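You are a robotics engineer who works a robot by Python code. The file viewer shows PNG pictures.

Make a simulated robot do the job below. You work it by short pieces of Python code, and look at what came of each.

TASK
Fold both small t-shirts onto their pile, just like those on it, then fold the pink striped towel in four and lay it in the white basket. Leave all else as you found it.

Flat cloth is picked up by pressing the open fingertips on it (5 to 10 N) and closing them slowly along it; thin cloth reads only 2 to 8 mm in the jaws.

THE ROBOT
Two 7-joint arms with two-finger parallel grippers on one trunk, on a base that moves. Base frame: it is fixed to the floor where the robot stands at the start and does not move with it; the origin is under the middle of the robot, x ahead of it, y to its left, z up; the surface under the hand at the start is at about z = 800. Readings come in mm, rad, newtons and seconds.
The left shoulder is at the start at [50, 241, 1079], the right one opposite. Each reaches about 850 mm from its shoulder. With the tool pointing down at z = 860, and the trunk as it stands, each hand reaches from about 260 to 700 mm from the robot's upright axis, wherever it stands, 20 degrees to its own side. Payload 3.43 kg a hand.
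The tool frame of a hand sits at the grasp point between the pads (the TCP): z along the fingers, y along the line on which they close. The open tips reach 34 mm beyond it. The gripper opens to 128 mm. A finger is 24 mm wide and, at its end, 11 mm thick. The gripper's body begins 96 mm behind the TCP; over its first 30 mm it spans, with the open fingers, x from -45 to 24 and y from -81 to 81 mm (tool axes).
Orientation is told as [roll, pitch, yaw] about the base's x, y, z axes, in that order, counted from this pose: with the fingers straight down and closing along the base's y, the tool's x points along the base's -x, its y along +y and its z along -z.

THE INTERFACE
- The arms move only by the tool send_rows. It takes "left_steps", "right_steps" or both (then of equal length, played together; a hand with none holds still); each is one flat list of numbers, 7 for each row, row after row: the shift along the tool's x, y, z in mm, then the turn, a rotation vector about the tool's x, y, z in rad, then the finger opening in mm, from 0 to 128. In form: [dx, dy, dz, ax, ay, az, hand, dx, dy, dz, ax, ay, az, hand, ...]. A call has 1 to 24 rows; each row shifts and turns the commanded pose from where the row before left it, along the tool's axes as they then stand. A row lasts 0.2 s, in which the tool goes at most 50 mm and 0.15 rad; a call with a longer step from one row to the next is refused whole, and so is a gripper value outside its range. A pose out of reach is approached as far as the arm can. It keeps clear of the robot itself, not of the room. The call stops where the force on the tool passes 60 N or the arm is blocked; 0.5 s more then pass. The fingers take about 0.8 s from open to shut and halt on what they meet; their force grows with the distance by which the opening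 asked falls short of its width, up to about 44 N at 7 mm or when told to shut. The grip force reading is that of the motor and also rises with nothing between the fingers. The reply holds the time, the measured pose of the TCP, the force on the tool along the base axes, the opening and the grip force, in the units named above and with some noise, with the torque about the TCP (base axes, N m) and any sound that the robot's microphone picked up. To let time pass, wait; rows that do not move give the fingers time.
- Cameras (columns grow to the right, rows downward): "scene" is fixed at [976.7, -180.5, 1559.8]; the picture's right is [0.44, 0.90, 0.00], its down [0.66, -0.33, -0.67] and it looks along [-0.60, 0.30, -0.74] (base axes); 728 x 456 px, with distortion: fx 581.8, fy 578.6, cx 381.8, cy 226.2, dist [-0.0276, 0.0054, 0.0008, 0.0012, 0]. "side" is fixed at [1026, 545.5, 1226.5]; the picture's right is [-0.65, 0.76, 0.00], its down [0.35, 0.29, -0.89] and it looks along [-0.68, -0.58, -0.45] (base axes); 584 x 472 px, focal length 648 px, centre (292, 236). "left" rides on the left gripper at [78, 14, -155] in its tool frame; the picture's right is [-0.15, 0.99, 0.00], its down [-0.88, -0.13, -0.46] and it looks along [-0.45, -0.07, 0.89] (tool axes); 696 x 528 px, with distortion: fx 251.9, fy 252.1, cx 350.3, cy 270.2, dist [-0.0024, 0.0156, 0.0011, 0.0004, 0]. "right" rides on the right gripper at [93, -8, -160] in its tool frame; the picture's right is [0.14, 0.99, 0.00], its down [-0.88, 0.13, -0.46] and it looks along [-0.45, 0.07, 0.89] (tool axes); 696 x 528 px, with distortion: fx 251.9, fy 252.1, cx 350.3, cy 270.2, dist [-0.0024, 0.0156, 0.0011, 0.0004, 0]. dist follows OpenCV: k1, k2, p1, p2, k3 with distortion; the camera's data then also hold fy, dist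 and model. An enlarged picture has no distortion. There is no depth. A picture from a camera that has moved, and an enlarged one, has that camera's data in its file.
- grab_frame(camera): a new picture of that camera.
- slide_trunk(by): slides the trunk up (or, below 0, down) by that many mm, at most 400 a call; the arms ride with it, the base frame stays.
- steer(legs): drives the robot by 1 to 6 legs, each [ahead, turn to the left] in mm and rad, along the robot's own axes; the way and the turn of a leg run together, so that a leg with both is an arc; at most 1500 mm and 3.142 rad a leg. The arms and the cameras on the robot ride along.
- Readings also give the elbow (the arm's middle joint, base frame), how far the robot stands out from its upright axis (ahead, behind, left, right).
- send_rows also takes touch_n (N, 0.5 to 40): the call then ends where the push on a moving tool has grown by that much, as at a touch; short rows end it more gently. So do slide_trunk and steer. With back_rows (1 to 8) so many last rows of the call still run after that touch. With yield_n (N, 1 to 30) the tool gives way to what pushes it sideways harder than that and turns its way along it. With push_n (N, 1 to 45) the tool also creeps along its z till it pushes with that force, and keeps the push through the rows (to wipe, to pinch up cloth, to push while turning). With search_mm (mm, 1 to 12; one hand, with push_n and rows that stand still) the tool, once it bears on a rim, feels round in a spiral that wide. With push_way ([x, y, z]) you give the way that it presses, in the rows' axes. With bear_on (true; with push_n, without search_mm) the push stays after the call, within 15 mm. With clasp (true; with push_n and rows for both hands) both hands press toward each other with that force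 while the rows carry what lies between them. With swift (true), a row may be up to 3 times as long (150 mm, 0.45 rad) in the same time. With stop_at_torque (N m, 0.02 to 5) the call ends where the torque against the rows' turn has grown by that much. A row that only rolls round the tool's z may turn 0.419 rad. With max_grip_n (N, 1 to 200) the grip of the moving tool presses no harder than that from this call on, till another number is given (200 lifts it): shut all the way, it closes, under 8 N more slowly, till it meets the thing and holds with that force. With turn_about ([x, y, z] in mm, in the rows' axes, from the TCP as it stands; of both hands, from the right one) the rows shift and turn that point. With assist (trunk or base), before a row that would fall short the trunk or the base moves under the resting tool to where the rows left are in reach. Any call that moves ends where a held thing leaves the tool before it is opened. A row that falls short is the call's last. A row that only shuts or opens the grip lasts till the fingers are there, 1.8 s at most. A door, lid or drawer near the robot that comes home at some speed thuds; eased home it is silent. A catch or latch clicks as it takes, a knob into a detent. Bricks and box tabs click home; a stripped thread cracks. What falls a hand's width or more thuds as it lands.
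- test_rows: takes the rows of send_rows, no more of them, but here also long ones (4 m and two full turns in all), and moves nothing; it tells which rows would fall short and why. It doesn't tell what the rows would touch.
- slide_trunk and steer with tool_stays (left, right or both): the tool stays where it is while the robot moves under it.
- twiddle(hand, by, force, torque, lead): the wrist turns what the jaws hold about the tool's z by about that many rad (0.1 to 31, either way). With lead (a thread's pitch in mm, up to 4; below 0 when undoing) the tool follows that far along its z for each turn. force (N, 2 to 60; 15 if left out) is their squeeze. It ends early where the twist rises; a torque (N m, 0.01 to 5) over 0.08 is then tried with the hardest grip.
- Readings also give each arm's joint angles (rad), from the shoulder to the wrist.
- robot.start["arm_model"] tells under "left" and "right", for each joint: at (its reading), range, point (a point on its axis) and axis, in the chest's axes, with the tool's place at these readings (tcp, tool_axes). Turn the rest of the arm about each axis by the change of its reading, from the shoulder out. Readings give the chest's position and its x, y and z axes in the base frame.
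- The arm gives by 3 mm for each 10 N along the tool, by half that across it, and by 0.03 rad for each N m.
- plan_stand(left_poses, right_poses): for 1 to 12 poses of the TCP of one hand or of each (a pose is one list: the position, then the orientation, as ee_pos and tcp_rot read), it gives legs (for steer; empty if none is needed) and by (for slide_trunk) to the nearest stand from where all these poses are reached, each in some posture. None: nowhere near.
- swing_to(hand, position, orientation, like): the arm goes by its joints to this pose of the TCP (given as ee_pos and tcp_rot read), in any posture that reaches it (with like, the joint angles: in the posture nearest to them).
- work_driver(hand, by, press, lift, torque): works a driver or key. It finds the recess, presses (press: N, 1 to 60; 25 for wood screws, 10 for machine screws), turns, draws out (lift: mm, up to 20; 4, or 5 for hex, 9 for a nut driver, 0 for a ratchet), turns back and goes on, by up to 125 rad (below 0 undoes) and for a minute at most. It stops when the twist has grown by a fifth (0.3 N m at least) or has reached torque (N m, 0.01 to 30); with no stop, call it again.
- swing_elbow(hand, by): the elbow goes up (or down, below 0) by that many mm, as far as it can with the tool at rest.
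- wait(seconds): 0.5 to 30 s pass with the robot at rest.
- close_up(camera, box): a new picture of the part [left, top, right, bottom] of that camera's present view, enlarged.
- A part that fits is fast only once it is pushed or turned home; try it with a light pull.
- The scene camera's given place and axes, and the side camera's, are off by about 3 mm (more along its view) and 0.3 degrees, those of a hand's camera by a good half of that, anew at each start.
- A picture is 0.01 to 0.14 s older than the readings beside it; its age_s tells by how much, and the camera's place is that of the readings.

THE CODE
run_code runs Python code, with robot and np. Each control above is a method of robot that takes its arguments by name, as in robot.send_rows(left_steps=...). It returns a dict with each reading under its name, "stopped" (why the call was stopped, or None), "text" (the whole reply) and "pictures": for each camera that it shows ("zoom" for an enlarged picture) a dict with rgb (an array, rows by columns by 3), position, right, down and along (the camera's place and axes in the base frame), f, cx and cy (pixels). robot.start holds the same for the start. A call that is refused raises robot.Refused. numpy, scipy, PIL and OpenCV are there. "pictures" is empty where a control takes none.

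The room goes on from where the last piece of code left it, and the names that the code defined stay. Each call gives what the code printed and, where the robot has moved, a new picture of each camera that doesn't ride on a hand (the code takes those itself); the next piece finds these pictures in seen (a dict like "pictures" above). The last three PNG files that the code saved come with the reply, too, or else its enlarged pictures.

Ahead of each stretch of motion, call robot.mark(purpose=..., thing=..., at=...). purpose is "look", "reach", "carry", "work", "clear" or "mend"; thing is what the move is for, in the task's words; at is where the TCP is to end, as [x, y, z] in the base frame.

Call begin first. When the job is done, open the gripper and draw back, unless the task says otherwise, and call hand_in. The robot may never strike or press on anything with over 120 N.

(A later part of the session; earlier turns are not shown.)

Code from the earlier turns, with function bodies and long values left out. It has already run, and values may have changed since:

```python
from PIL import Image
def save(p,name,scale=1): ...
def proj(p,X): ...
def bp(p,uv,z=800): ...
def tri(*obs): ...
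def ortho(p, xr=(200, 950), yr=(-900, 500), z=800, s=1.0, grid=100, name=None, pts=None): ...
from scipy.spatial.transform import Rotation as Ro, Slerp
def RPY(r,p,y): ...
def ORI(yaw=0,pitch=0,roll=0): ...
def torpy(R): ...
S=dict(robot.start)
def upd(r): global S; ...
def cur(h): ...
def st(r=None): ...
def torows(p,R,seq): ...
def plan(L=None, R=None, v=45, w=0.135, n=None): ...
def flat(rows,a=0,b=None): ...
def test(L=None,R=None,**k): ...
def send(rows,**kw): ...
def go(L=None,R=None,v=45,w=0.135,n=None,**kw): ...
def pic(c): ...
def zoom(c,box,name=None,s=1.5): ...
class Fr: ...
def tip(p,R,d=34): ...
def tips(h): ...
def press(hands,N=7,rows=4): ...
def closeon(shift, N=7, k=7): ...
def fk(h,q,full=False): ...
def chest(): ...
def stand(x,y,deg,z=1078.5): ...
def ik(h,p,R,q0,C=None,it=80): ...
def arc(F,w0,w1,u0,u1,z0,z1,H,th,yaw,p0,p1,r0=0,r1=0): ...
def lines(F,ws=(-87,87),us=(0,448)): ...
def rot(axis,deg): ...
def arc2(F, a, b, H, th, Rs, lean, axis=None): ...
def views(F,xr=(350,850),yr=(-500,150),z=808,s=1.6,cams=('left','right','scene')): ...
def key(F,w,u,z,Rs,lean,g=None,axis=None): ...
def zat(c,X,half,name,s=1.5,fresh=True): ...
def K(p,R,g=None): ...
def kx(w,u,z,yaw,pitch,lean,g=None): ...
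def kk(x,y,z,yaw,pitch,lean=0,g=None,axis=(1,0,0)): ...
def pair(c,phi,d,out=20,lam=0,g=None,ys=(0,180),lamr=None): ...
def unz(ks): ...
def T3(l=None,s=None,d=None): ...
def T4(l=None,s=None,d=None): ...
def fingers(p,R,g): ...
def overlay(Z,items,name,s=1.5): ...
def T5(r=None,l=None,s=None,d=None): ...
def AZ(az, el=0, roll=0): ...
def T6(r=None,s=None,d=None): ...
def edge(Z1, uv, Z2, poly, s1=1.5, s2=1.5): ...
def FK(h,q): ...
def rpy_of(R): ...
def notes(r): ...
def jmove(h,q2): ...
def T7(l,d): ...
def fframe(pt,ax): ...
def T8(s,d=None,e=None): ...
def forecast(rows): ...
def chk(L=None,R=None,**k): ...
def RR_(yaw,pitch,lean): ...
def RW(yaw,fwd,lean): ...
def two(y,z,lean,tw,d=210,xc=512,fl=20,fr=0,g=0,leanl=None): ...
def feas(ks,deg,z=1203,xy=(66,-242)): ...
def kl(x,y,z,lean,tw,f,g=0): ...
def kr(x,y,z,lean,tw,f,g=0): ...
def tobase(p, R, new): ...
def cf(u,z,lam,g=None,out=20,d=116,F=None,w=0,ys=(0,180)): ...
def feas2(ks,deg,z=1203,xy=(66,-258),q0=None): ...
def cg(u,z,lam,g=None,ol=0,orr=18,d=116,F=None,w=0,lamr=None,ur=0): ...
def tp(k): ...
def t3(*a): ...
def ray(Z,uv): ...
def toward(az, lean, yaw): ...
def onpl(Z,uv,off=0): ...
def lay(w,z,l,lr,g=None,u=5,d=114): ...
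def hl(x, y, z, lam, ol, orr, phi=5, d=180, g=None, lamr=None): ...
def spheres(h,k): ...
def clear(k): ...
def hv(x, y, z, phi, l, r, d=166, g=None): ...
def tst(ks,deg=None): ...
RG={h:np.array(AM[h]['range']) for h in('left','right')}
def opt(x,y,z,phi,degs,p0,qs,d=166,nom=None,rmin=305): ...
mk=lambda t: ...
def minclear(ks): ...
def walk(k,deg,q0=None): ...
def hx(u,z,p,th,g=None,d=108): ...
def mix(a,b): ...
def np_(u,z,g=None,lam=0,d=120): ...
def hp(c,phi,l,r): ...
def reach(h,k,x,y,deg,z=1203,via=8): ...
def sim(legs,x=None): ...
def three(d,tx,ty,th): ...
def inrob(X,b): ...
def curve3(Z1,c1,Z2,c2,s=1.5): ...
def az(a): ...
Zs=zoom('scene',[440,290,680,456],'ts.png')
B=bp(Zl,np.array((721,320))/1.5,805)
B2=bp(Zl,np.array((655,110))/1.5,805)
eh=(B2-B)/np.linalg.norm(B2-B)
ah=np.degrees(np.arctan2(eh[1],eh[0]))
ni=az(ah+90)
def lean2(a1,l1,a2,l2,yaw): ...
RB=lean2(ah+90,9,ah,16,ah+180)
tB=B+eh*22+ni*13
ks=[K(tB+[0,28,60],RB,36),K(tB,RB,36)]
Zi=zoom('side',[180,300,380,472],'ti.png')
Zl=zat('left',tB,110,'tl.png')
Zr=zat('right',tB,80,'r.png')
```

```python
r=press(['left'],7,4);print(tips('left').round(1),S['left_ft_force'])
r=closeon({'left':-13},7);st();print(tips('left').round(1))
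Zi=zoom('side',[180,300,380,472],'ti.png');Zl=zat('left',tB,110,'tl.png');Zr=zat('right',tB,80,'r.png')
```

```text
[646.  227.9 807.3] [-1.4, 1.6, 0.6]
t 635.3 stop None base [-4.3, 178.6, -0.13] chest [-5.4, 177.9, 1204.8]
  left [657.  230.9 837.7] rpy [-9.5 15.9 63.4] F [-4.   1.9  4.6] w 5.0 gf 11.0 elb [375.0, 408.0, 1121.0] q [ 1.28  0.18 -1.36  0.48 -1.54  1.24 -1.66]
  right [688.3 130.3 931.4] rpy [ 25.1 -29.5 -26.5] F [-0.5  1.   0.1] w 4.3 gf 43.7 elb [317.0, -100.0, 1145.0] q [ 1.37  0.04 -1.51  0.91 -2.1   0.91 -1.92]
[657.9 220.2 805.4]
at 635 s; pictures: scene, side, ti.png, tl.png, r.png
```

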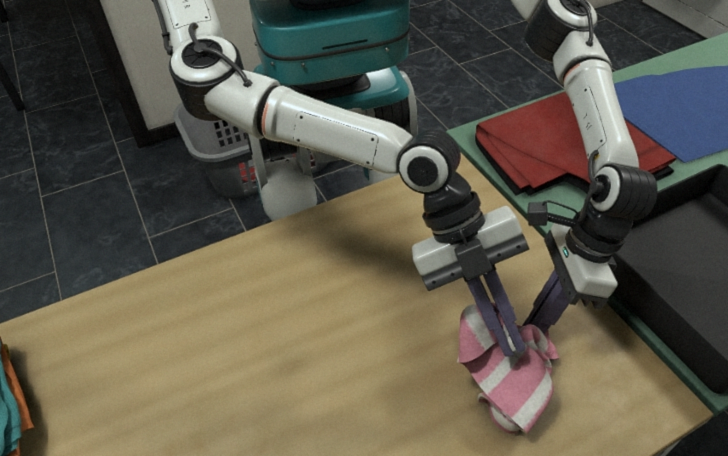

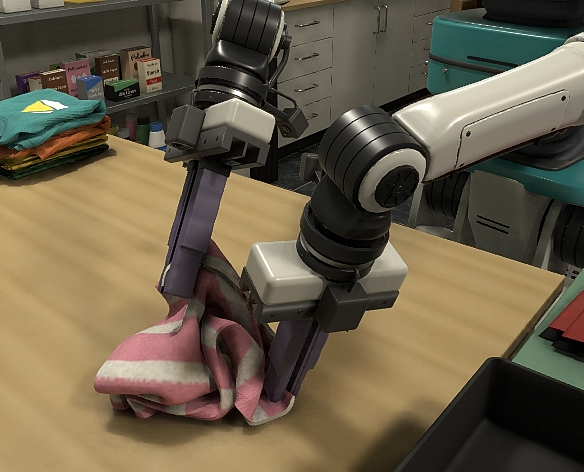

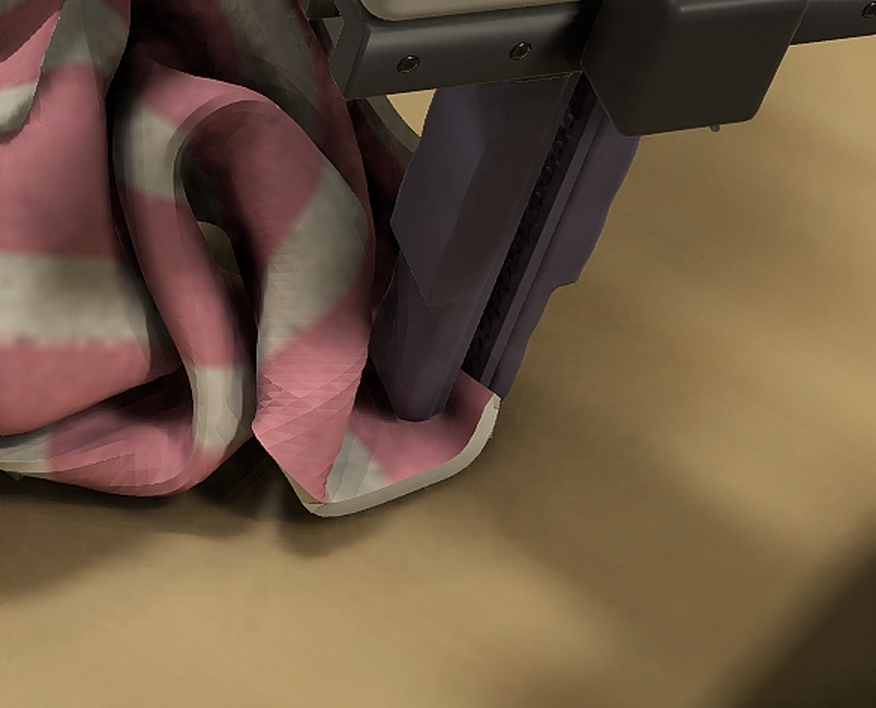

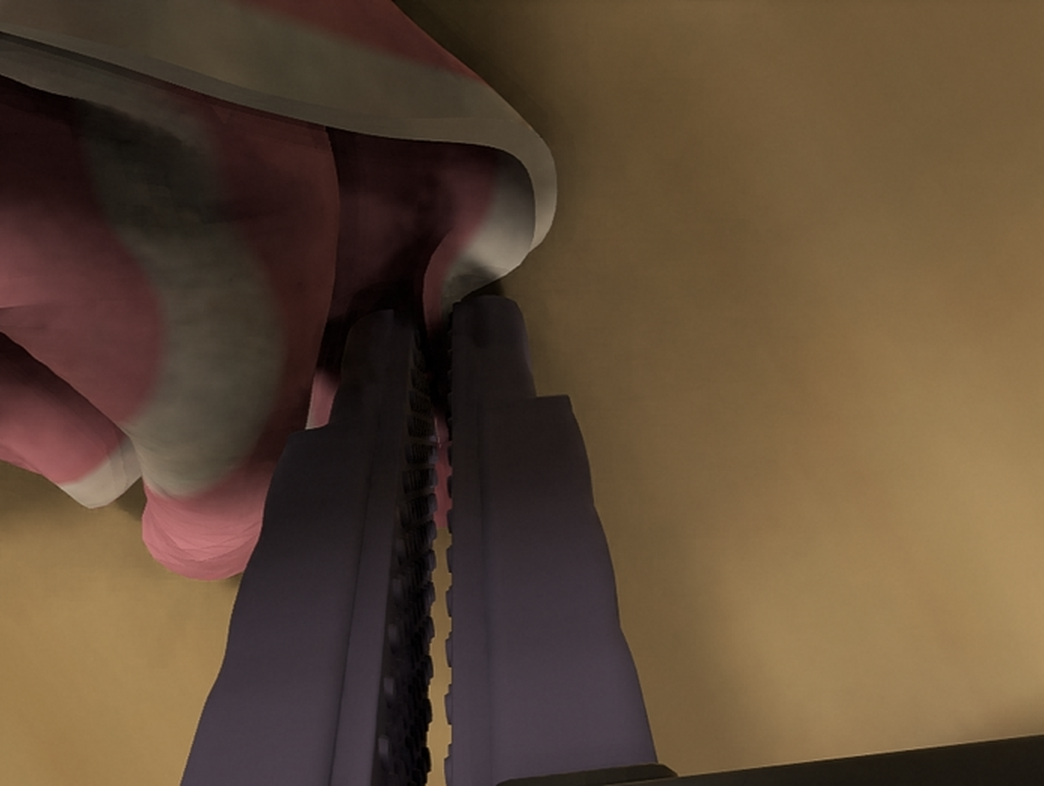

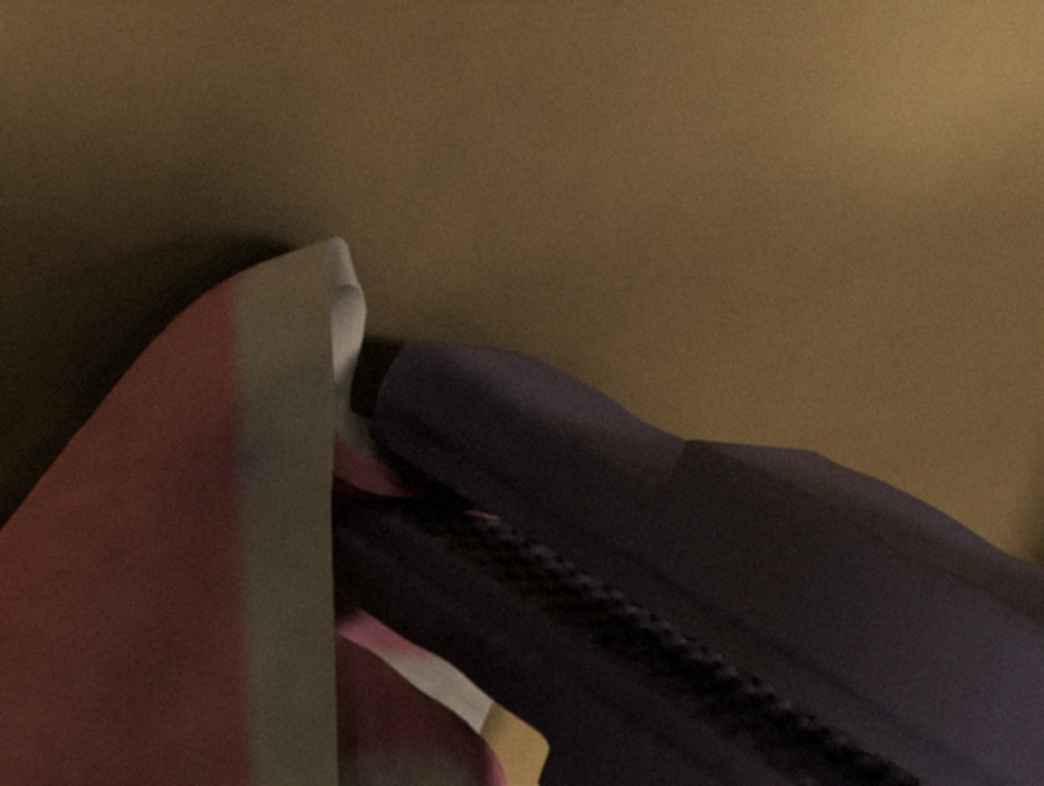

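```python
def tw(x,z,d,ll=0,lr=None,y=130,ol=8,orr=2,g=None,dzr=0,dxr=0,phi=90):
    # towel held by its hem: ll>0 fingers toward +x
    lr=ll if lr is None else lr;Z=rot((0,0,1),phi-90);c=np.array([x,y,z],float)
    return K(c+Z@[0,d/2,0],Z@RW(90,ll,-ol),g),K(c+Z@[dxr,-d/2,dzr],Z@RW(-90,lr,orr),g)
k1=(K((640,255,900),lean2(-20,10,-110,14,72)),K((675,90,965),toward(15,30,-45)))
ks=[k1,tw(590,1060,215,14,20,y=145),tw(520,1200,228,5,8,y=135)]
print(minclear([(cur('left'),cur('right'))]+ks))
L,R=unz(ks)
if chk(L,R,v=38):
    robot.mark(purpose='work',thing='pink striped towel, shake out',at=[520,135,1234])
    r=go(L,R,v=38);notes(r);st()
```

```text
[9.0, 6.0, 6.0]
15 rows; every row is in reach
   left lowest elbow (0, array([ 375.,  443., 1128.])) limit margin (np.float64(0.06), 'j6', 14) q end [ 1.92  0.47 -1.25  1.29 -1.38  1.95 -0.51]
   right lowest elbow (0, array([ 316., -111., 1153.])) limit margin (np.float64(0.02), 'j6', 14) q end [ 1.9   0.24 -1.2   1.08 -1.55  1.99 -0.8 ]
  ! left joints allow a turn about the tool's z of: [2.443, -3.665]
  ! right joints allow a turn about the tool's z of: [3.84, -2.094]
  ! stops so far: 3
t 638.9 stop None base [-4.3, 178.6, -0.13] chest [-4.3, 177.7, 1204.8]
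  left [ 518.4  247.5 1233.2] rpy [-5.   9.1 90.1] F [ -2.3 -10.    2.2] w 5.0 gf 10.8 elb [342.0, 506.0, 1334.0] q [ 2.04  0.49 -1.44  1.29 -1.24  1.82 -0.53]
  right [ 515.5   24.5 1232.4] rpy [  7.8   2.  -90. ] F [-0.7 11.5 -3.4] w 4.0 gf 43.8 elb [277.0, -162.0, 1339.0] q [ 2.02  0.26 -1.43  1.08 -1.36  1.87 -0.81]
at 639 s; pictures: scene, side
```

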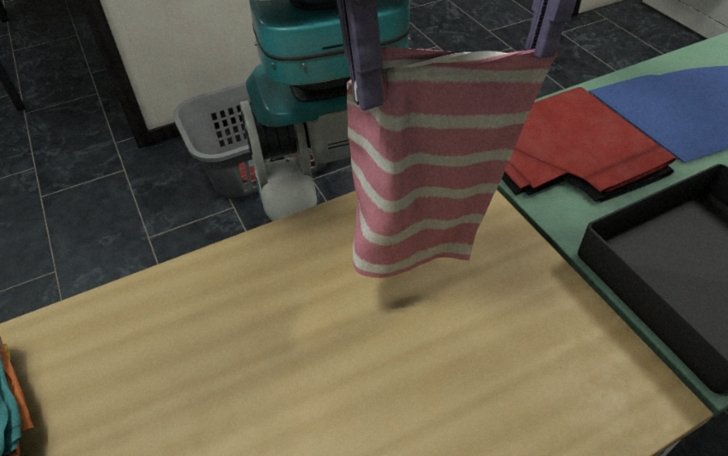

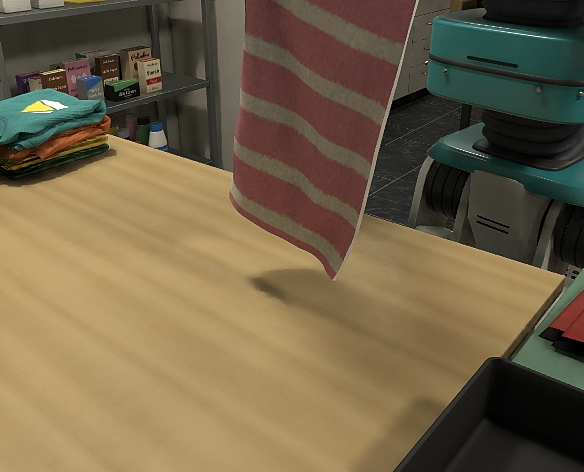

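```python
Zs=zoom('scene',[300,20,600,300],'ts.png');Zi=zoom('side',[190,0,450,300],'ti.png')
PL=pic('left');PR=pic('right')
Image.fromarray(np.hstack([PL['rgb'],PR['rgb']])).save('lr.png')
print(Zs['rgb'].shape,Zi['rgb'].shape,tips('left'),tips('right'),clear((cur('left'),cur('right'))))
```

```text
(453, 728, 3) (472, 584, 3) [ 521.36072292  242.14066933 1199.75584215] [ 520.10999891   25.67783222 1198.73457826] 11.0
at 643 s; pictures: ts.png, ti.png, lr.png
```

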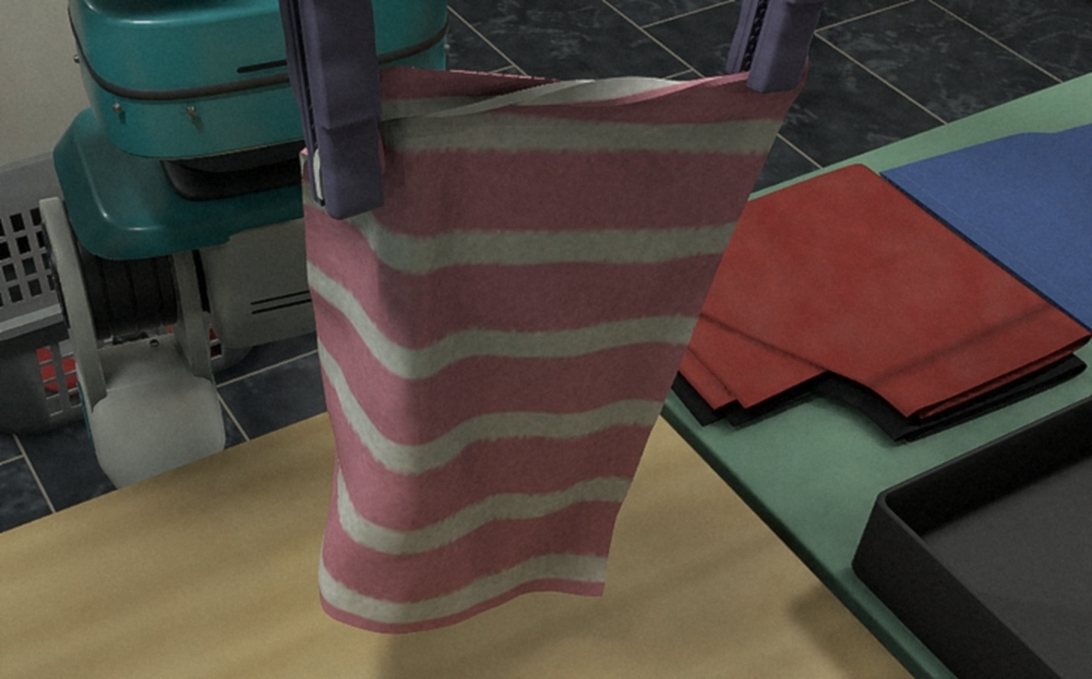

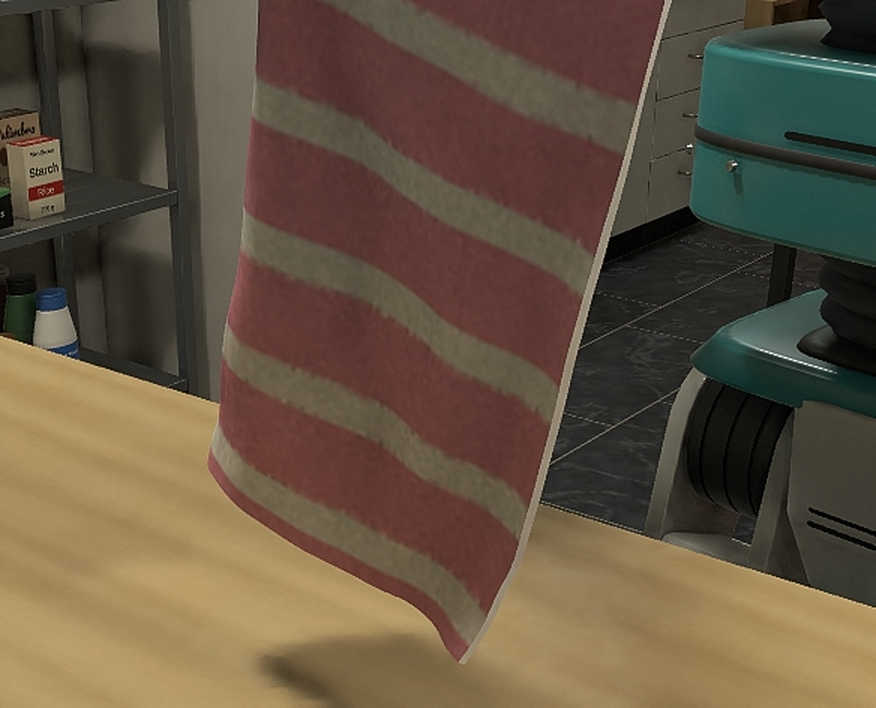

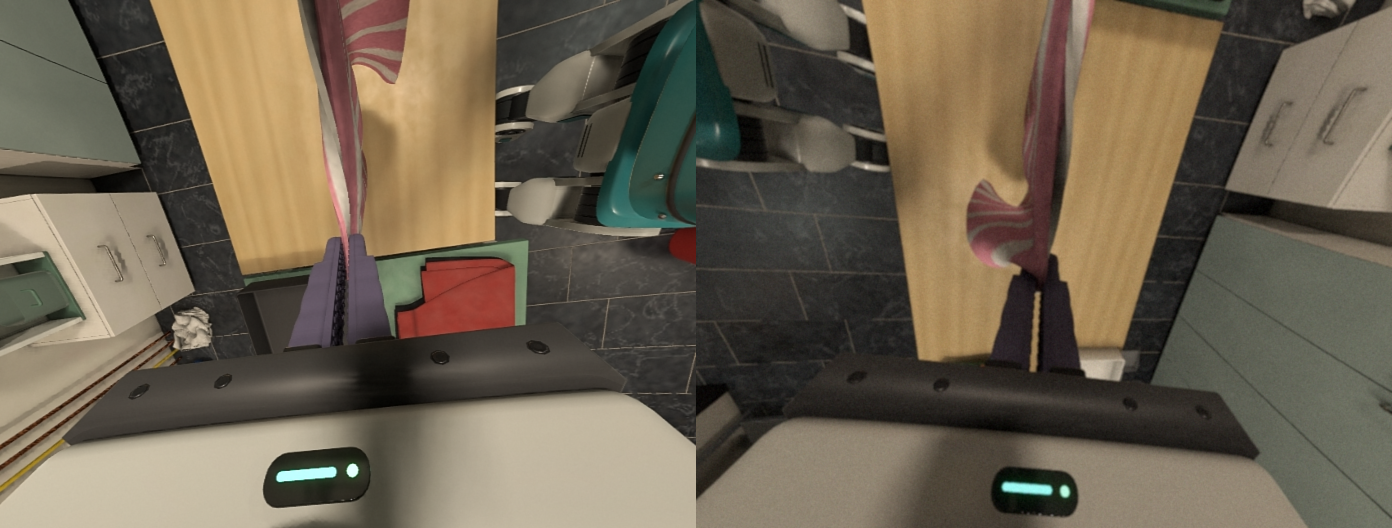

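```python
D,e_=t3((Zs,(603,596)),(Zi,(463,660)));print('D',D,e_)
for a,b in [((606,568),(478,632)),((624,490),(520,520)),((657,412),(553,405)),((694,330),(587,272))]:print(t3((Zs,a),(Zi,b)))
print('C',tri((PL,(396,82)),(PR,(286,181))))
def limm(h,q): m=np.minimum(q-RG[h][:,0],RG[h][:,1]-q);return m.min(),m.argmin()+1
def run_ik(ks,stands,q0=None,show=True):
    # ks: list of (kL,kR); stands: list of (x,y,deg,z), one for each key
    out=[];qe={}
    for j,h in enumerate(('left','right')):
        q=np.array(S[h+'_joint angles'] if q0 is None else q0[h]);o=[]
        a,Q=fk(h,q)[:2];p0,R0=a,Q
        for k,s in zip(ks,stands):
            c2,A2=stand(*s)
            if k[j] is None: o.append('-');continue
            p1=A2.T@(k[j][0]-c2);R1=A2.T@k[j][1];rv=Ro.from_matrix(R0.T@R1).as_rotvec()
            for t in np.linspace(.2,1,5): q,e1,e2=ik(h,p0+(p1-p0)*t,R0@Ro.from_rotvec(rv*t).as_matrix(),q,(np.zeros(3),np.eye(3)),it=25)
            p0,R0=p1,R1;m,i=limm(h,q);o.append('%d/%.2fj%d e%.1f'%(e1+e2*300,m,i,q[3]))
        out.append(h[0]+' '+' | '.join(o));qe[h]=q
    if show:print(*out,sep='\n')
    return qe
def layk(C,al,s,z,d,ll,lr,ol=8,orr=0,tr=0,tl=0,g=None,dsr=0,dzr=0):
    Z=rot((0,0,1),al);c=np.array([C[0],C[1],0.])+Z@[s,0,0]+[0,0,z]
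    return K(c+Z@[0,d/2,0],Z@RW(90+tl,ll,-ol),g),K(c+Z@[dsr,-d/2,dzr],Z@RW(-90+tr,lr,orr),g)
for C,al,h0,h1 in [((490,-60),-55,-20,-40),((490,-60),-55,-30,-30),((490,-100),-55,-33,-33),((490,-100),-60,-35,-35),((500,-100),-50,-32,-32)]:
    print(C,al,h0,h1)
    ks=[layk(C,al,-185,1195,212,0,10,tr=60),layk(C,al,-90,1085,212,0,15,tr=60),layk(C,al,50,950,212,10,25,tr=55),layk(C,al,175,830,212,25,35,tr=50,orr=-10)]
    run_ik(ks,[(-4.5,178,h,1204) for h in np.linspace(h0,h1,4)]);print(minclear(ks))
```

```text
D [545.1 189.4 869. ] [0.5, 0.5]
(array([538.3, 193.9, 883.9]), [1.4, 1.4])
(array([527.2, 205.9, 939.4]), [1.2, 1.2])
(array([526.6, 219.9, 997.1]), [2.2, 2.2])
(array([ 528.2,  232.8, 1055.9]), [1.8, 1.8])
C (array([450. ,  51.9, 933.7]), [2.3, 2.3])
(490, -60) -55 -20 -40
l 0/0.02j6 e1.3 | 0/0.22j6 e1.3 | 0/0.61j6 e1.0 | 0/0.61j4 e0.6
r 0/0.07j6 e1.7 | 0/0.23j6 e1.8 | 0/0.52j6 e1.6 | 0/0.14j2 e0.6
[58.0, 58.0, 43.0]
(490, -60) -55 -30 -30
l 0/0.02j6 e1.5 | 0/0.24j6 e1.4 | 0/0.62j6 e0.9 | 29/0.02j4 e0.1
r 0/0.09j6 e1.6 | 0/0.25j6 e1.7 | 0/0.52j6 e1.6 | 0/0.46j2 e1.0
[58.0, 58.0, 43.0]
(490, -100) -55 -33 -33
l 0/0.02j6 e1.5 | 0/0.23j6 e1.3 | 0/0.61j6 e0.8 | 40/0.32j4 e0.4
r 0/0.09j6 e1.6 | 0/0.26j6 e1.7 | 0/0.55j6 e1.5 | 0/0.42j2 e0.9
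[58.0, 58.0, 43.0]
(490, -100) -60 -35 -35
l 0/0.02j6 e1.5 | 0/0.25j6 e1.3 | 0/0.62j6 e0.8 | 43/0.32j4 e0.4
r 0/0.09j6 e1.5 | 0/0.26j6 e1.6 | 0/0.54j6 e1.5 | 0/0.37j2 e0.8
[58.0, 58.0, 43.0]
(500, -100) -50 -32 -32
l 0/0.03j6 e1.5 | 0/0.23j6 e1.3 | 0/0.61j6 e0.8 | 41/0.32j4 e0.4
r 0/0.08j6 e1.6 | 0/0.26j6 e1.7 | 0/0.58j6 e1.5 | 0/0.40j2 e0.8
[58.0, 58.0, 43.0]
at 643 s; pictures: none, as the robot has not moved
```

```python
def foldk(C,al,n_,z,lean,hs=140,out=5,g=None):
    # lengthwise fold: n_ across the towel (+ = far side); lean>0 fingers toward the far side
    Z=rot((0,0,1),al+90);c=np.array([C[0],C[1],0.])+Z@[n_,0,0]+[0,0,z]
    return K(c+Z@[0,hs,0],Z@RW(90,lean,-out),g),K(c+Z@[0,-hs,0],Z@RW(-90,lean,out),g)
for C,al,h0,S2 in [((480,-50),-60,-42,(66,-250,22)),((480,-50),-60,-45,(66,-220,20)),((470,-70),-65,-45,(66,-250,18)),((470,-70),-65,-48,(66,-280,20))]:
    print(C,al,h0,S2)
    ks=[layk(C,al,-175,1160,212,0,10,tr=60),layk(C,al,-90,1060,212,0,15,tr=60),layk(C,al,50,930,212,10,25,tr=55),layk(C,al,160,825,212,25,35,tr=50,orr=-10,ol=0)]
    q=run_ik(ks,[(-4.5,178,h0,1204)]*4)
    ks=[foldk(C,al,-112,806,9),foldk(C,al,0,930,0),foldk(C,al,110,822,-10)]
    run_ik(ks,[(*S2,1204)]*3,q)
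```

```text
(480, -50) -60 -42 (66, -250, 22)
l 0/0.02j6 e1.8 | 0/0.28j6 e1.6 | 0/0.70j6 e1.3 | 0/0.84j3 e1.0
r 0/0.17j6 e1.5 | 0/0.32j2 e1.6 | 0/0.37j2 e1.4 | 0/0.13j2 e0.8
l 0/0.18j4 e2.3 | 0/0.60j6 e1.9 | 0/0.60j6 e1.0
r 0/0.35j4 e2.2 | 0/0.67j6 e1.6 | 1/0.10j4 e0.1
(480, -50) -60 -45 (66, -220, 20)
l 0/0.02j6 e1.8 | 0/0.30j6 e1.7 | 0/0.75j6 e1.4 | 0/0.73j3 e1.1
r 0/0.18j6 e1.4 | 0/0.27j2 e1.5 | 0/0.30j2 e1.4 | 0/0.03j2 e0.7
l 0/0.15j4 e2.4 | 0/0.56j4 e2.0 | 0/0.66j6 e1.1
r 0/0.31j4 e2.2 | 0/0.69j6 e1.7 | 0/0.39j4 e0.4
(470, -70) -65 -45 (66, -250, 18)
l 0/0.02j6 e1.7 | 0/0.28j6 e1.6 | 0/0.71j6 e1.3 | 0/0.81j3 e1.0
r 0/0.17j6 e1.4 | 0/0.28j2 e1.5 | 0/0.34j2 e1.4 | 0/0.11j2 e0.8
l 0/0.12j4 e2.4 | 0/0.55j4 e2.0 | 0/0.64j6 e1.1
r 0/0.30j4 e2.2 | 0/0.69j6 e1.7 | 0/0.44j2 e0.6
(470, -70) -65 -48 (66, -280, 20)
l 0/0.02j6 e1.8 | 0/0.31j6 e1.7 | 0/0.75j3 e1.3 | 0/0.69j3 e1.1
r 0/0.14j2 e1.4 | 0/0.23j2 e1.5 | 0/0.27j2 e1.4 | 0/0.02j2 e0.7
l 0/0.16j4 e2.4 | 0/0.61j4 e1.9 | 0/0.66j6 e1.0
r 0/0.34j4 e2.2 | 0/0.66j6 e1.7 | 0/0.37j2 e0.5
at 643 s; pictures: none, as the robot has not moved
```

```python
TC=(478,-70);AL=-62
c0_=np.array(TC)-170*az(AL)[:2];print(c0_)
for a0,lr,tr in [(-45,15,60),(-50,15,60),(-55,18,60)]:
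    k0=layk(c0_,a0,0,1185,210,8,lr,tr=tr,ol=6,orr=0)
    print(a0,minclear([(cur('left'),cur('right')),k0]));run_ik([k0,k0,k0],[(-4.5,178,h,1204) for h in(-7.5,-25,-40)])
    L,R=unz([k0]);chk(L,R)
```

```text
[398.18983433  80.10109079]
-45 [2.0]
l 0/0.20j6 e1.3 | 0/0.14j6 e1.7 | 0/0.04j6 e1.9
r 0/0.02j6 e1.9 | 0/0.10j6 e1.7 | 0/0.16j6 e1.5
6 rows; every row is in reach
   left lowest elbow (5, array([ 359.,  453., 1327.])) limit margin (np.float64(0.19), 'j6', 0) q end [ 1.98  0.32 -1.36  1.32 -1.22  1.81 -1.1 ]
   right lowest elbow (0, array([ 269., -183., 1340.])) limit margin (np.float64(0.03), 'j6', 5) q end [ 2.13  0.5  -1.32  1.95 -1.12  1.98 -0.43]
-50 [-0.0]
l 0/0.19j6 e1.3 | 0/0.14j6 e1.6 | 0/0.04j6 e1.8
r 0/0.02j6 e1.9 | 0/0.09j6 e1.7 | 0/0.14j6 e1.5
7 rows; every row is in reach
   left lowest elbow (6, array([ 361.,  442., 1326.])) limit margin (np.float64(0.19), 'j6', 0) q end [ 1.97  0.29 -1.36  1.26 -1.23  1.82 -1.21]
   right lowest elbow (0, array([ 270., -180., 1340.])) limit margin (np.float64(0.02), 'j6', 6) q end [ 2.15  0.47 -1.33  1.94 -1.09  1.98 -0.32]
-55 [-3.0]
l 0/0.18j6 e1.2 | 0/0.13j6 e1.6 | 0/0.04j6 e1.8
r 0/0.02j6 e1.9 | 0/0.08j6 e1.7 | 0/0.14j6 e1.5
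8 rows; every row is in reach
   left lowest elbow (7, array([ 362.,  431., 1325.])) limit margin (np.float64(0.18), 'j6', 7) q end [ 1.96  0.25 -1.35  1.19 -1.24  1.83 -1.33]
   right lowest elbow (0, array([ 271., -177., 1341.])) limit margin (np.float64(0.02), 'j6', 6) q end [ 2.19  0.41 -1.37  1.94 -1.08  1.99 -0.2 ]
at 644 s; pictures: scene, side
```

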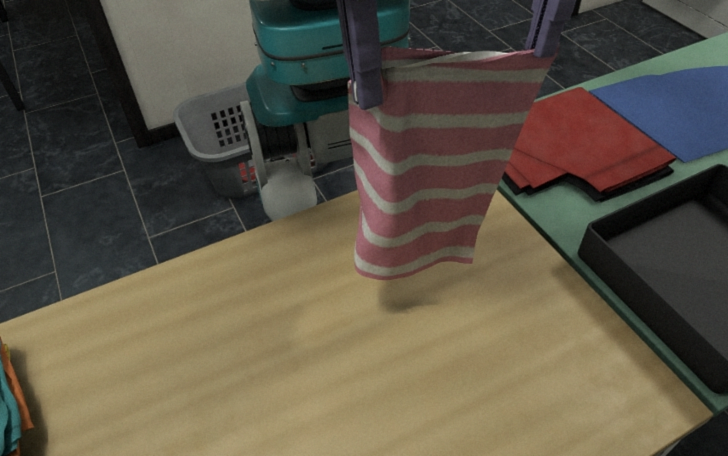

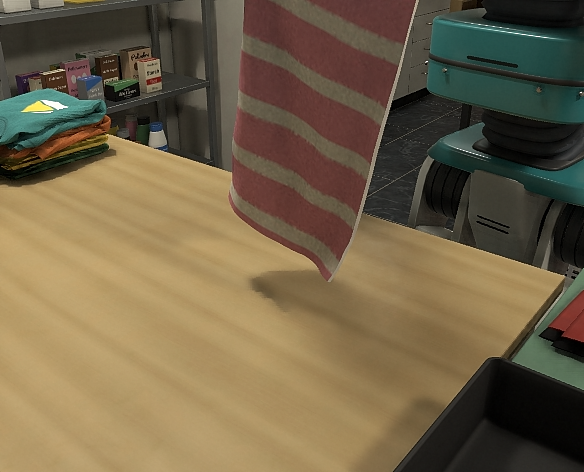

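```python
kc=tw(520,1200,228,5,8,y=135)
def setcmd(k):
    for h,t in zip(('left','right'),k): S[h+'_ee_pos']=list(t[0]);S[h+'_tcp_rot']=list(rpy_of(t[1]))
setcmd(kc)
k1=layk((480,118),-16,0,1196,212,6,10,tr=28,ol=15,orr=4)
k0=layk(c0_,-48,0,1185,206,8,18,tr=60,ol=8,orr=0)
mc=minclear([kc,k1,k0]);print(mc)
L,R=unz([k1,k0])
if chk(L,R,v=30) and min(mc)>4:
    r=go(L,R,v=30);notes(r);st();print(np.linalg.norm(tips('left')-tips('right')))
    PL=pic('left');PR=pic('right');Image.fromarray(np.hstack([PL['rgb'],PR['rgb']])).save('lr.png')
```

```text
[19.0, 53.0]
8 rows; every row is in reach
   left lowest elbow (2, array([ 347.,  513., 1317.])) limit margin (np.float64(0.19), 'j6', 0) q end [ 1.96  0.31 -1.35  1.28 -1.21  1.81 -1.17]
   right lowest elbow (2, array([ 252., -218., 1336.])) limit margin (np.float64(0.02), 'j6', 7) q end [ 2.17  0.46 -1.35  1.96 -1.12  1.98 -0.35]
  ! left joints allow a turn about the tool's z of: [1.745, -4.712]
  ! right joints allow a turn about the tool's z of: [3.84, -2.618]
  ! stops so far: 3
t 645.6 stop None base [-4.3, 178.6, -0.13] chest [-4.9, 177.7, 1204.0]
  left [ 476.2  152.5 1216.6] rpy [-7.5  8.1 42. ] F [-5.7 -0.1  1.5] w 5.0 gf 10.5 elb [361.0, 443.0, 1322.0] q [ 1.96  0.29 -1.35  1.25 -1.21  1.81 -1.18]
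  right [ 315.6   19.  1217.2] rpy [  9.3 -15.3 -79.8] F [ 2.9  0.5 -0.9] w 4.0 gf 44.0 elb [189.0, -216.0, 1414.0] q [ 2.4   0.48 -1.61  1.95 -1.02  1.79 -0.46]
203.96649820127536
at 646 s; pictures: scene, side, lr.png
```

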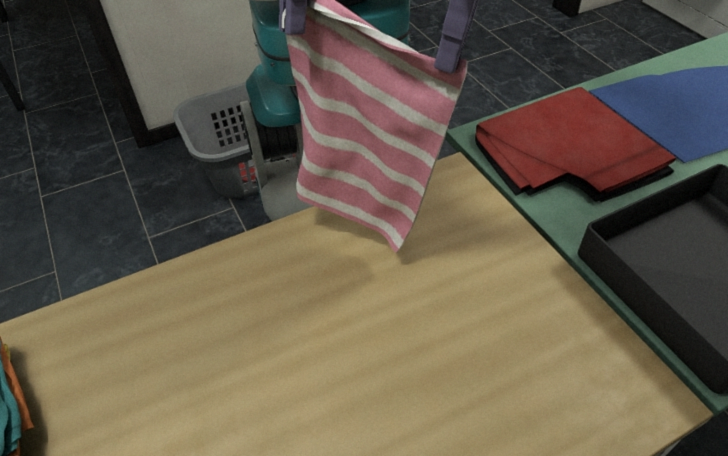

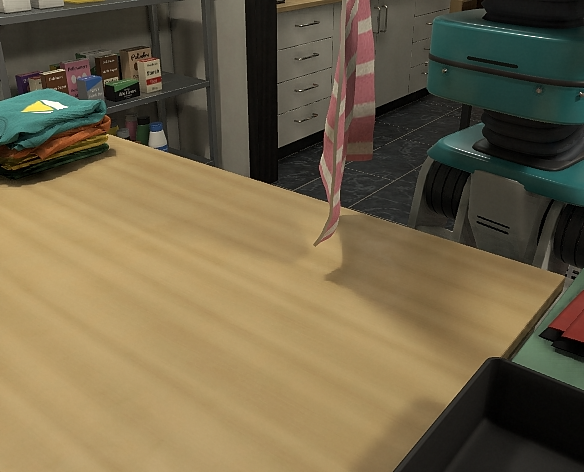

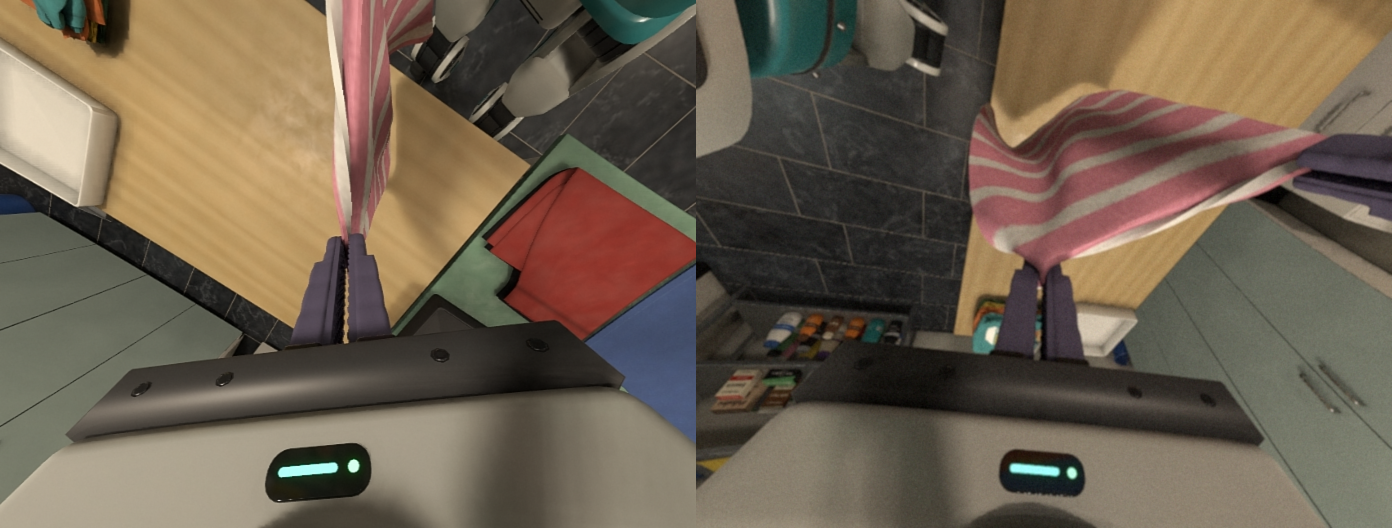

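```python
st()
Zs=zoom('scene',[230,0,530,280],'ts.png');Zi=zoom('side',[240,0,460,270],'ti.png')
ps=pic('scene');pi=pic('side')
print('D',tri((ps,(398,250)),(pi,(314,245))),'C',tri((ps,(297,193)),(pi,(371,160))))
```

```text
t 645.6 stop None base [-4.3, 178.6, -0.13] chest [-4.9, 177.7, 1204.0]
  left [ 476.2  152.5 1216.6] rpy [-7.5  8.1 42. ] F [-5.7 -0.1  1.5] w 5.0 gf 10.5 elb [361.0, 443.0, 1322.0] q [ 1.96  0.29 -1.35  1.25 -1.21  1.81 -1.18]
  right [ 315.6   19.  1217.2] rpy [  9.3 -15.3 -79.8] F [ 2.9  0.5 -0.9] w 4.0 gf 44.0 elb [189.0, -216.0, 1414.0] q [ 2.4   0.48 -1.61  1.95 -1.02  1.79 -0.46]
D (array([460.3, 103.7, 851.9]), [4.8, 4.8]) C (array([244.5,  19. , 862.9]), [21.5, 21.5])
at 651 s; pictures: ts.png, ti.png
```

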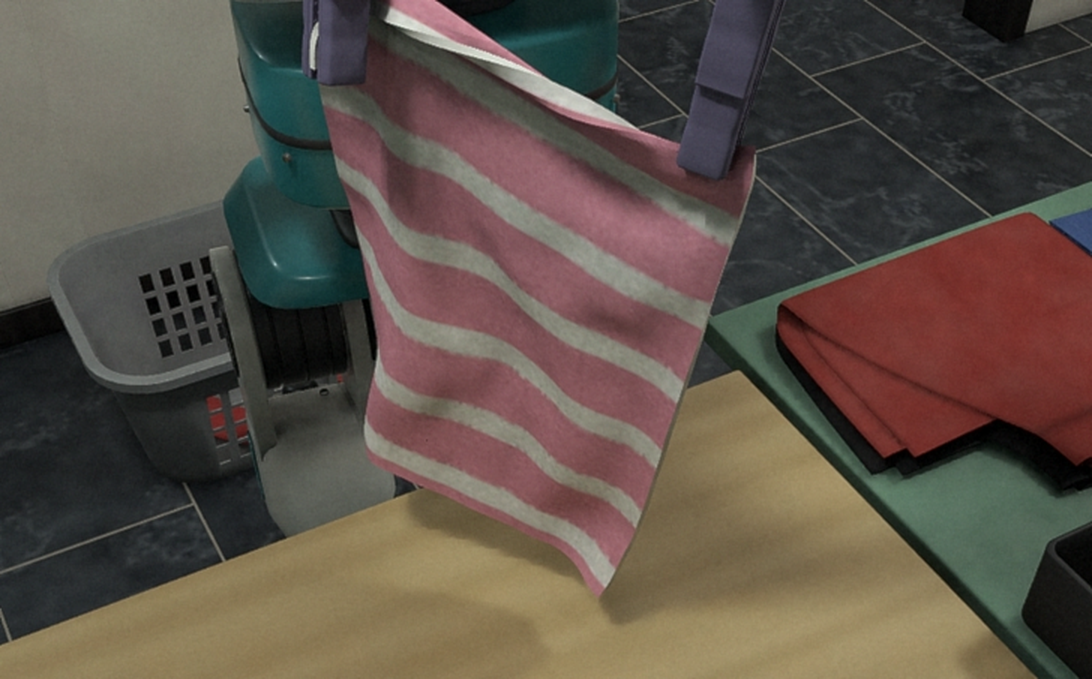

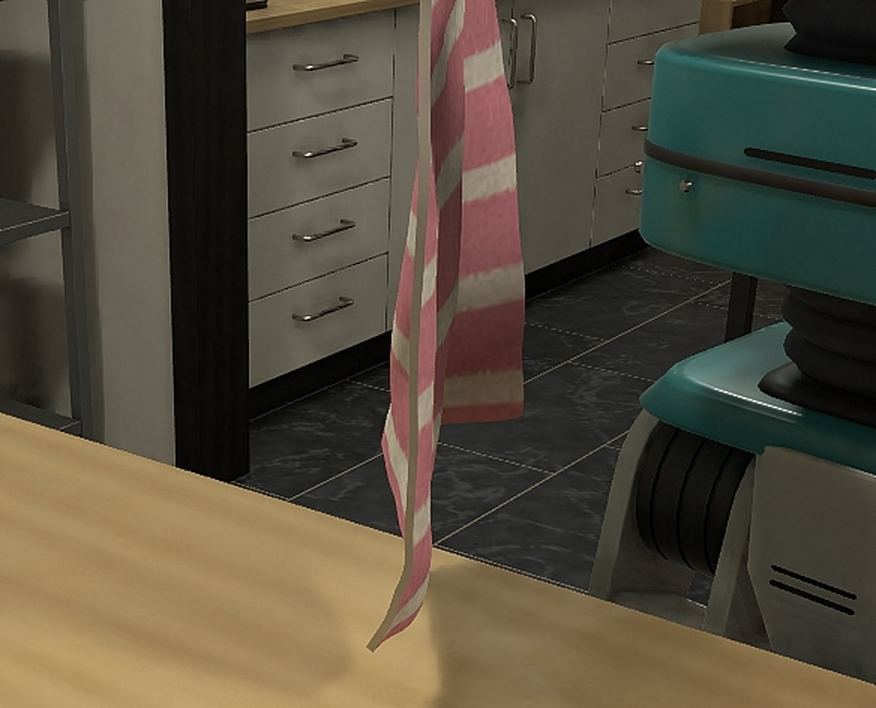

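```python
robot.mark(purpose='work',thing='pink striped towel, spread flat',at=[560,-210,860])
r=upd(robot.steer(legs=[[0,float(np.radians(-39)-S['robot x, y, heading'][2])]],tool_stays='both'));notes(r);st()
print(np.linalg.norm(tips('left')-tips('right')))
TC=(488,-66)
ks=[layk((TC[0]+14,TC[1]+8),-58,-172,1140,204,6,20,tr=72,ol=6,dzr=-20),layk((TC[0]+8,TC[1]+4),AL,-100,1075,204,6,22,tr=75,ol=6,dzr=-20),layk(TC,AL,-10,990,204,8,26,tr=72,ol=5,dzr=-15),layk(TC,AL,75,915,206,10,30,tr=66,ol=4,dzr=-8),layk(TC,AL,135,860,208,14,32,tr=58,ol=3,orr=-6)]
print(minclear([(cur('left'),cur('right'))]+ks));L,R=unz(ks);chk(L,R,v=30)
```

```text
! stops so far: 3
t 656.2 stop None base [-5.5, 174.2, -0.69] chest [-4.7, 177.9, 1204.7]
  left [ 476.6  150.5 1216.9] rpy [-8.   8.4 41.5] F [-3.5 -0.8  0.3] w 5.0 gf 10.8 elb [467.0, 446.0, 1279.0] q [ 2.01  1.08 -1.29  1.83 -1.13  1.94 -0.81]
  right [ 314.5   18.3 1216.7] rpy [  9.2 -15.8 -80.2] F [ 2.8  2.1 -1.3] w 4.0 gf 44.3 elb [77.0, -158.0, 1416.0] q [ 2.32 -0.04 -1.51  1.54 -1.14  1.68 -0.85]
204.25926881808917
[48.0, 49.0, 44.0, 40.0, 25.0]
19 rows; every row is in reach
   left lowest elbow (18, array([ 445.,  166., 1159.])) limit margin (np.float64(0.08), 'j6', 0) q end [ 1.42  0.18 -1.51  0.48 -1.59  1.21 -1.67]
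   right lowest elbow (18, array([ 159., -179., 1224.])) limit margin (np.float64(0.23), 'j2', 18) q end [ 1.67 -0.17 -2.22  1.05 -1.72  1.18 -0.88]
at 657 s; pictures: scene, side
```

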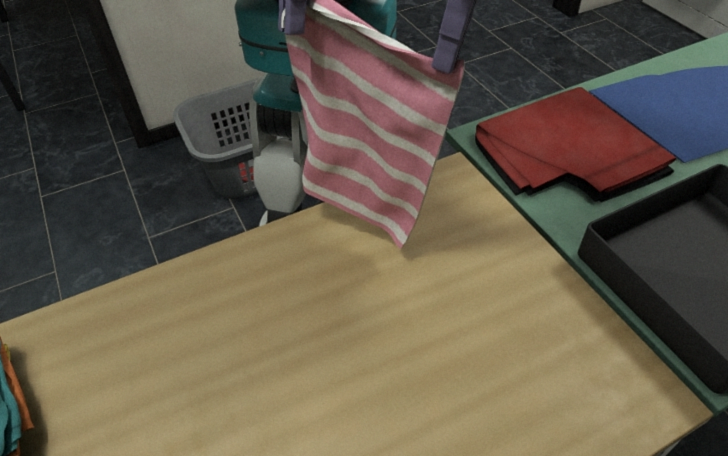

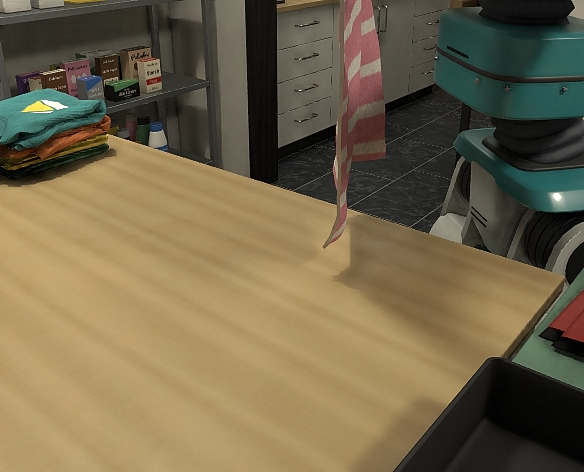

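```python
ks=[layk((TC[0]+14,TC[1]+8),-58,-182,1140,204,6,20,tr=72,ol=6,dzr=-20),layk((TC[0]+10,TC[1]+5),AL,-118,1116,204,6,22,tr=75,ol=6,dzr=-22),layk(TC,AL,-45,1052,204,8,25,tr=74,ol=5,dzr=-18),layk(TC,AL,40,975,205,10,28,tr=70,ol=4,dzr=-12)]
print(minclear([(cur('left'),cur('right'))]+ks));L,R=unz(ks)
if chk(L,R,v=28):
    r=go(L,R,v=28);st()
Zs=zoom('scene',[130,130,480,400],'ts.png');Zi=zoom('side',[60,50,460,330],'ti.png')
ortho(pic('scene'),(230,760),(-340,220),z=805,s=1.6,grid=50,name='to.png')
```

```text
[48.0, 49.0, 45.0, 39.0]
15 rows; every row is in reach
   left lowest elbow (14, array([ 493.,  280., 1213.])) limit margin (np.float64(0.07), 'j6', 0) q end [ 1.6   0.58 -1.5   1.19 -1.55  1.48 -1.35]
   right lowest elbow (14, array([ 127., -197., 1312.])) limit margin (np.float64(0.23), 'j2', 2) q end [ 1.95 -0.05 -2.03  1.49 -1.61  1.3  -0.87]
t 660.5 stop None base [-5.5, 174.2, -0.69] chest [-4.8, 177.8, 1203.9]
  left [ 595.5  -47.7 1007.3] rpy [-9.5  4.1 27.7] F [-5.   1.8  1. ] w 5.0 gf 10.7 elb [492.0, 277.0, 1211.0] q [ 1.59  0.57 -1.48  1.18 -1.56  1.49 -1.36]
  right [ 409.7 -134.7  993.7] rpy [ 10.4 -25.8 -84.7] F [2.1 1.9 0. ] w 4.3 gf 44.1 elb [127.0, -198.0, 1310.0] q [ 1.95 -0.05 -2.02  1.48 -1.61  1.3  -0.87]
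at 661 s; pictures: scene, side, ts.png, ti.png, to.png
```

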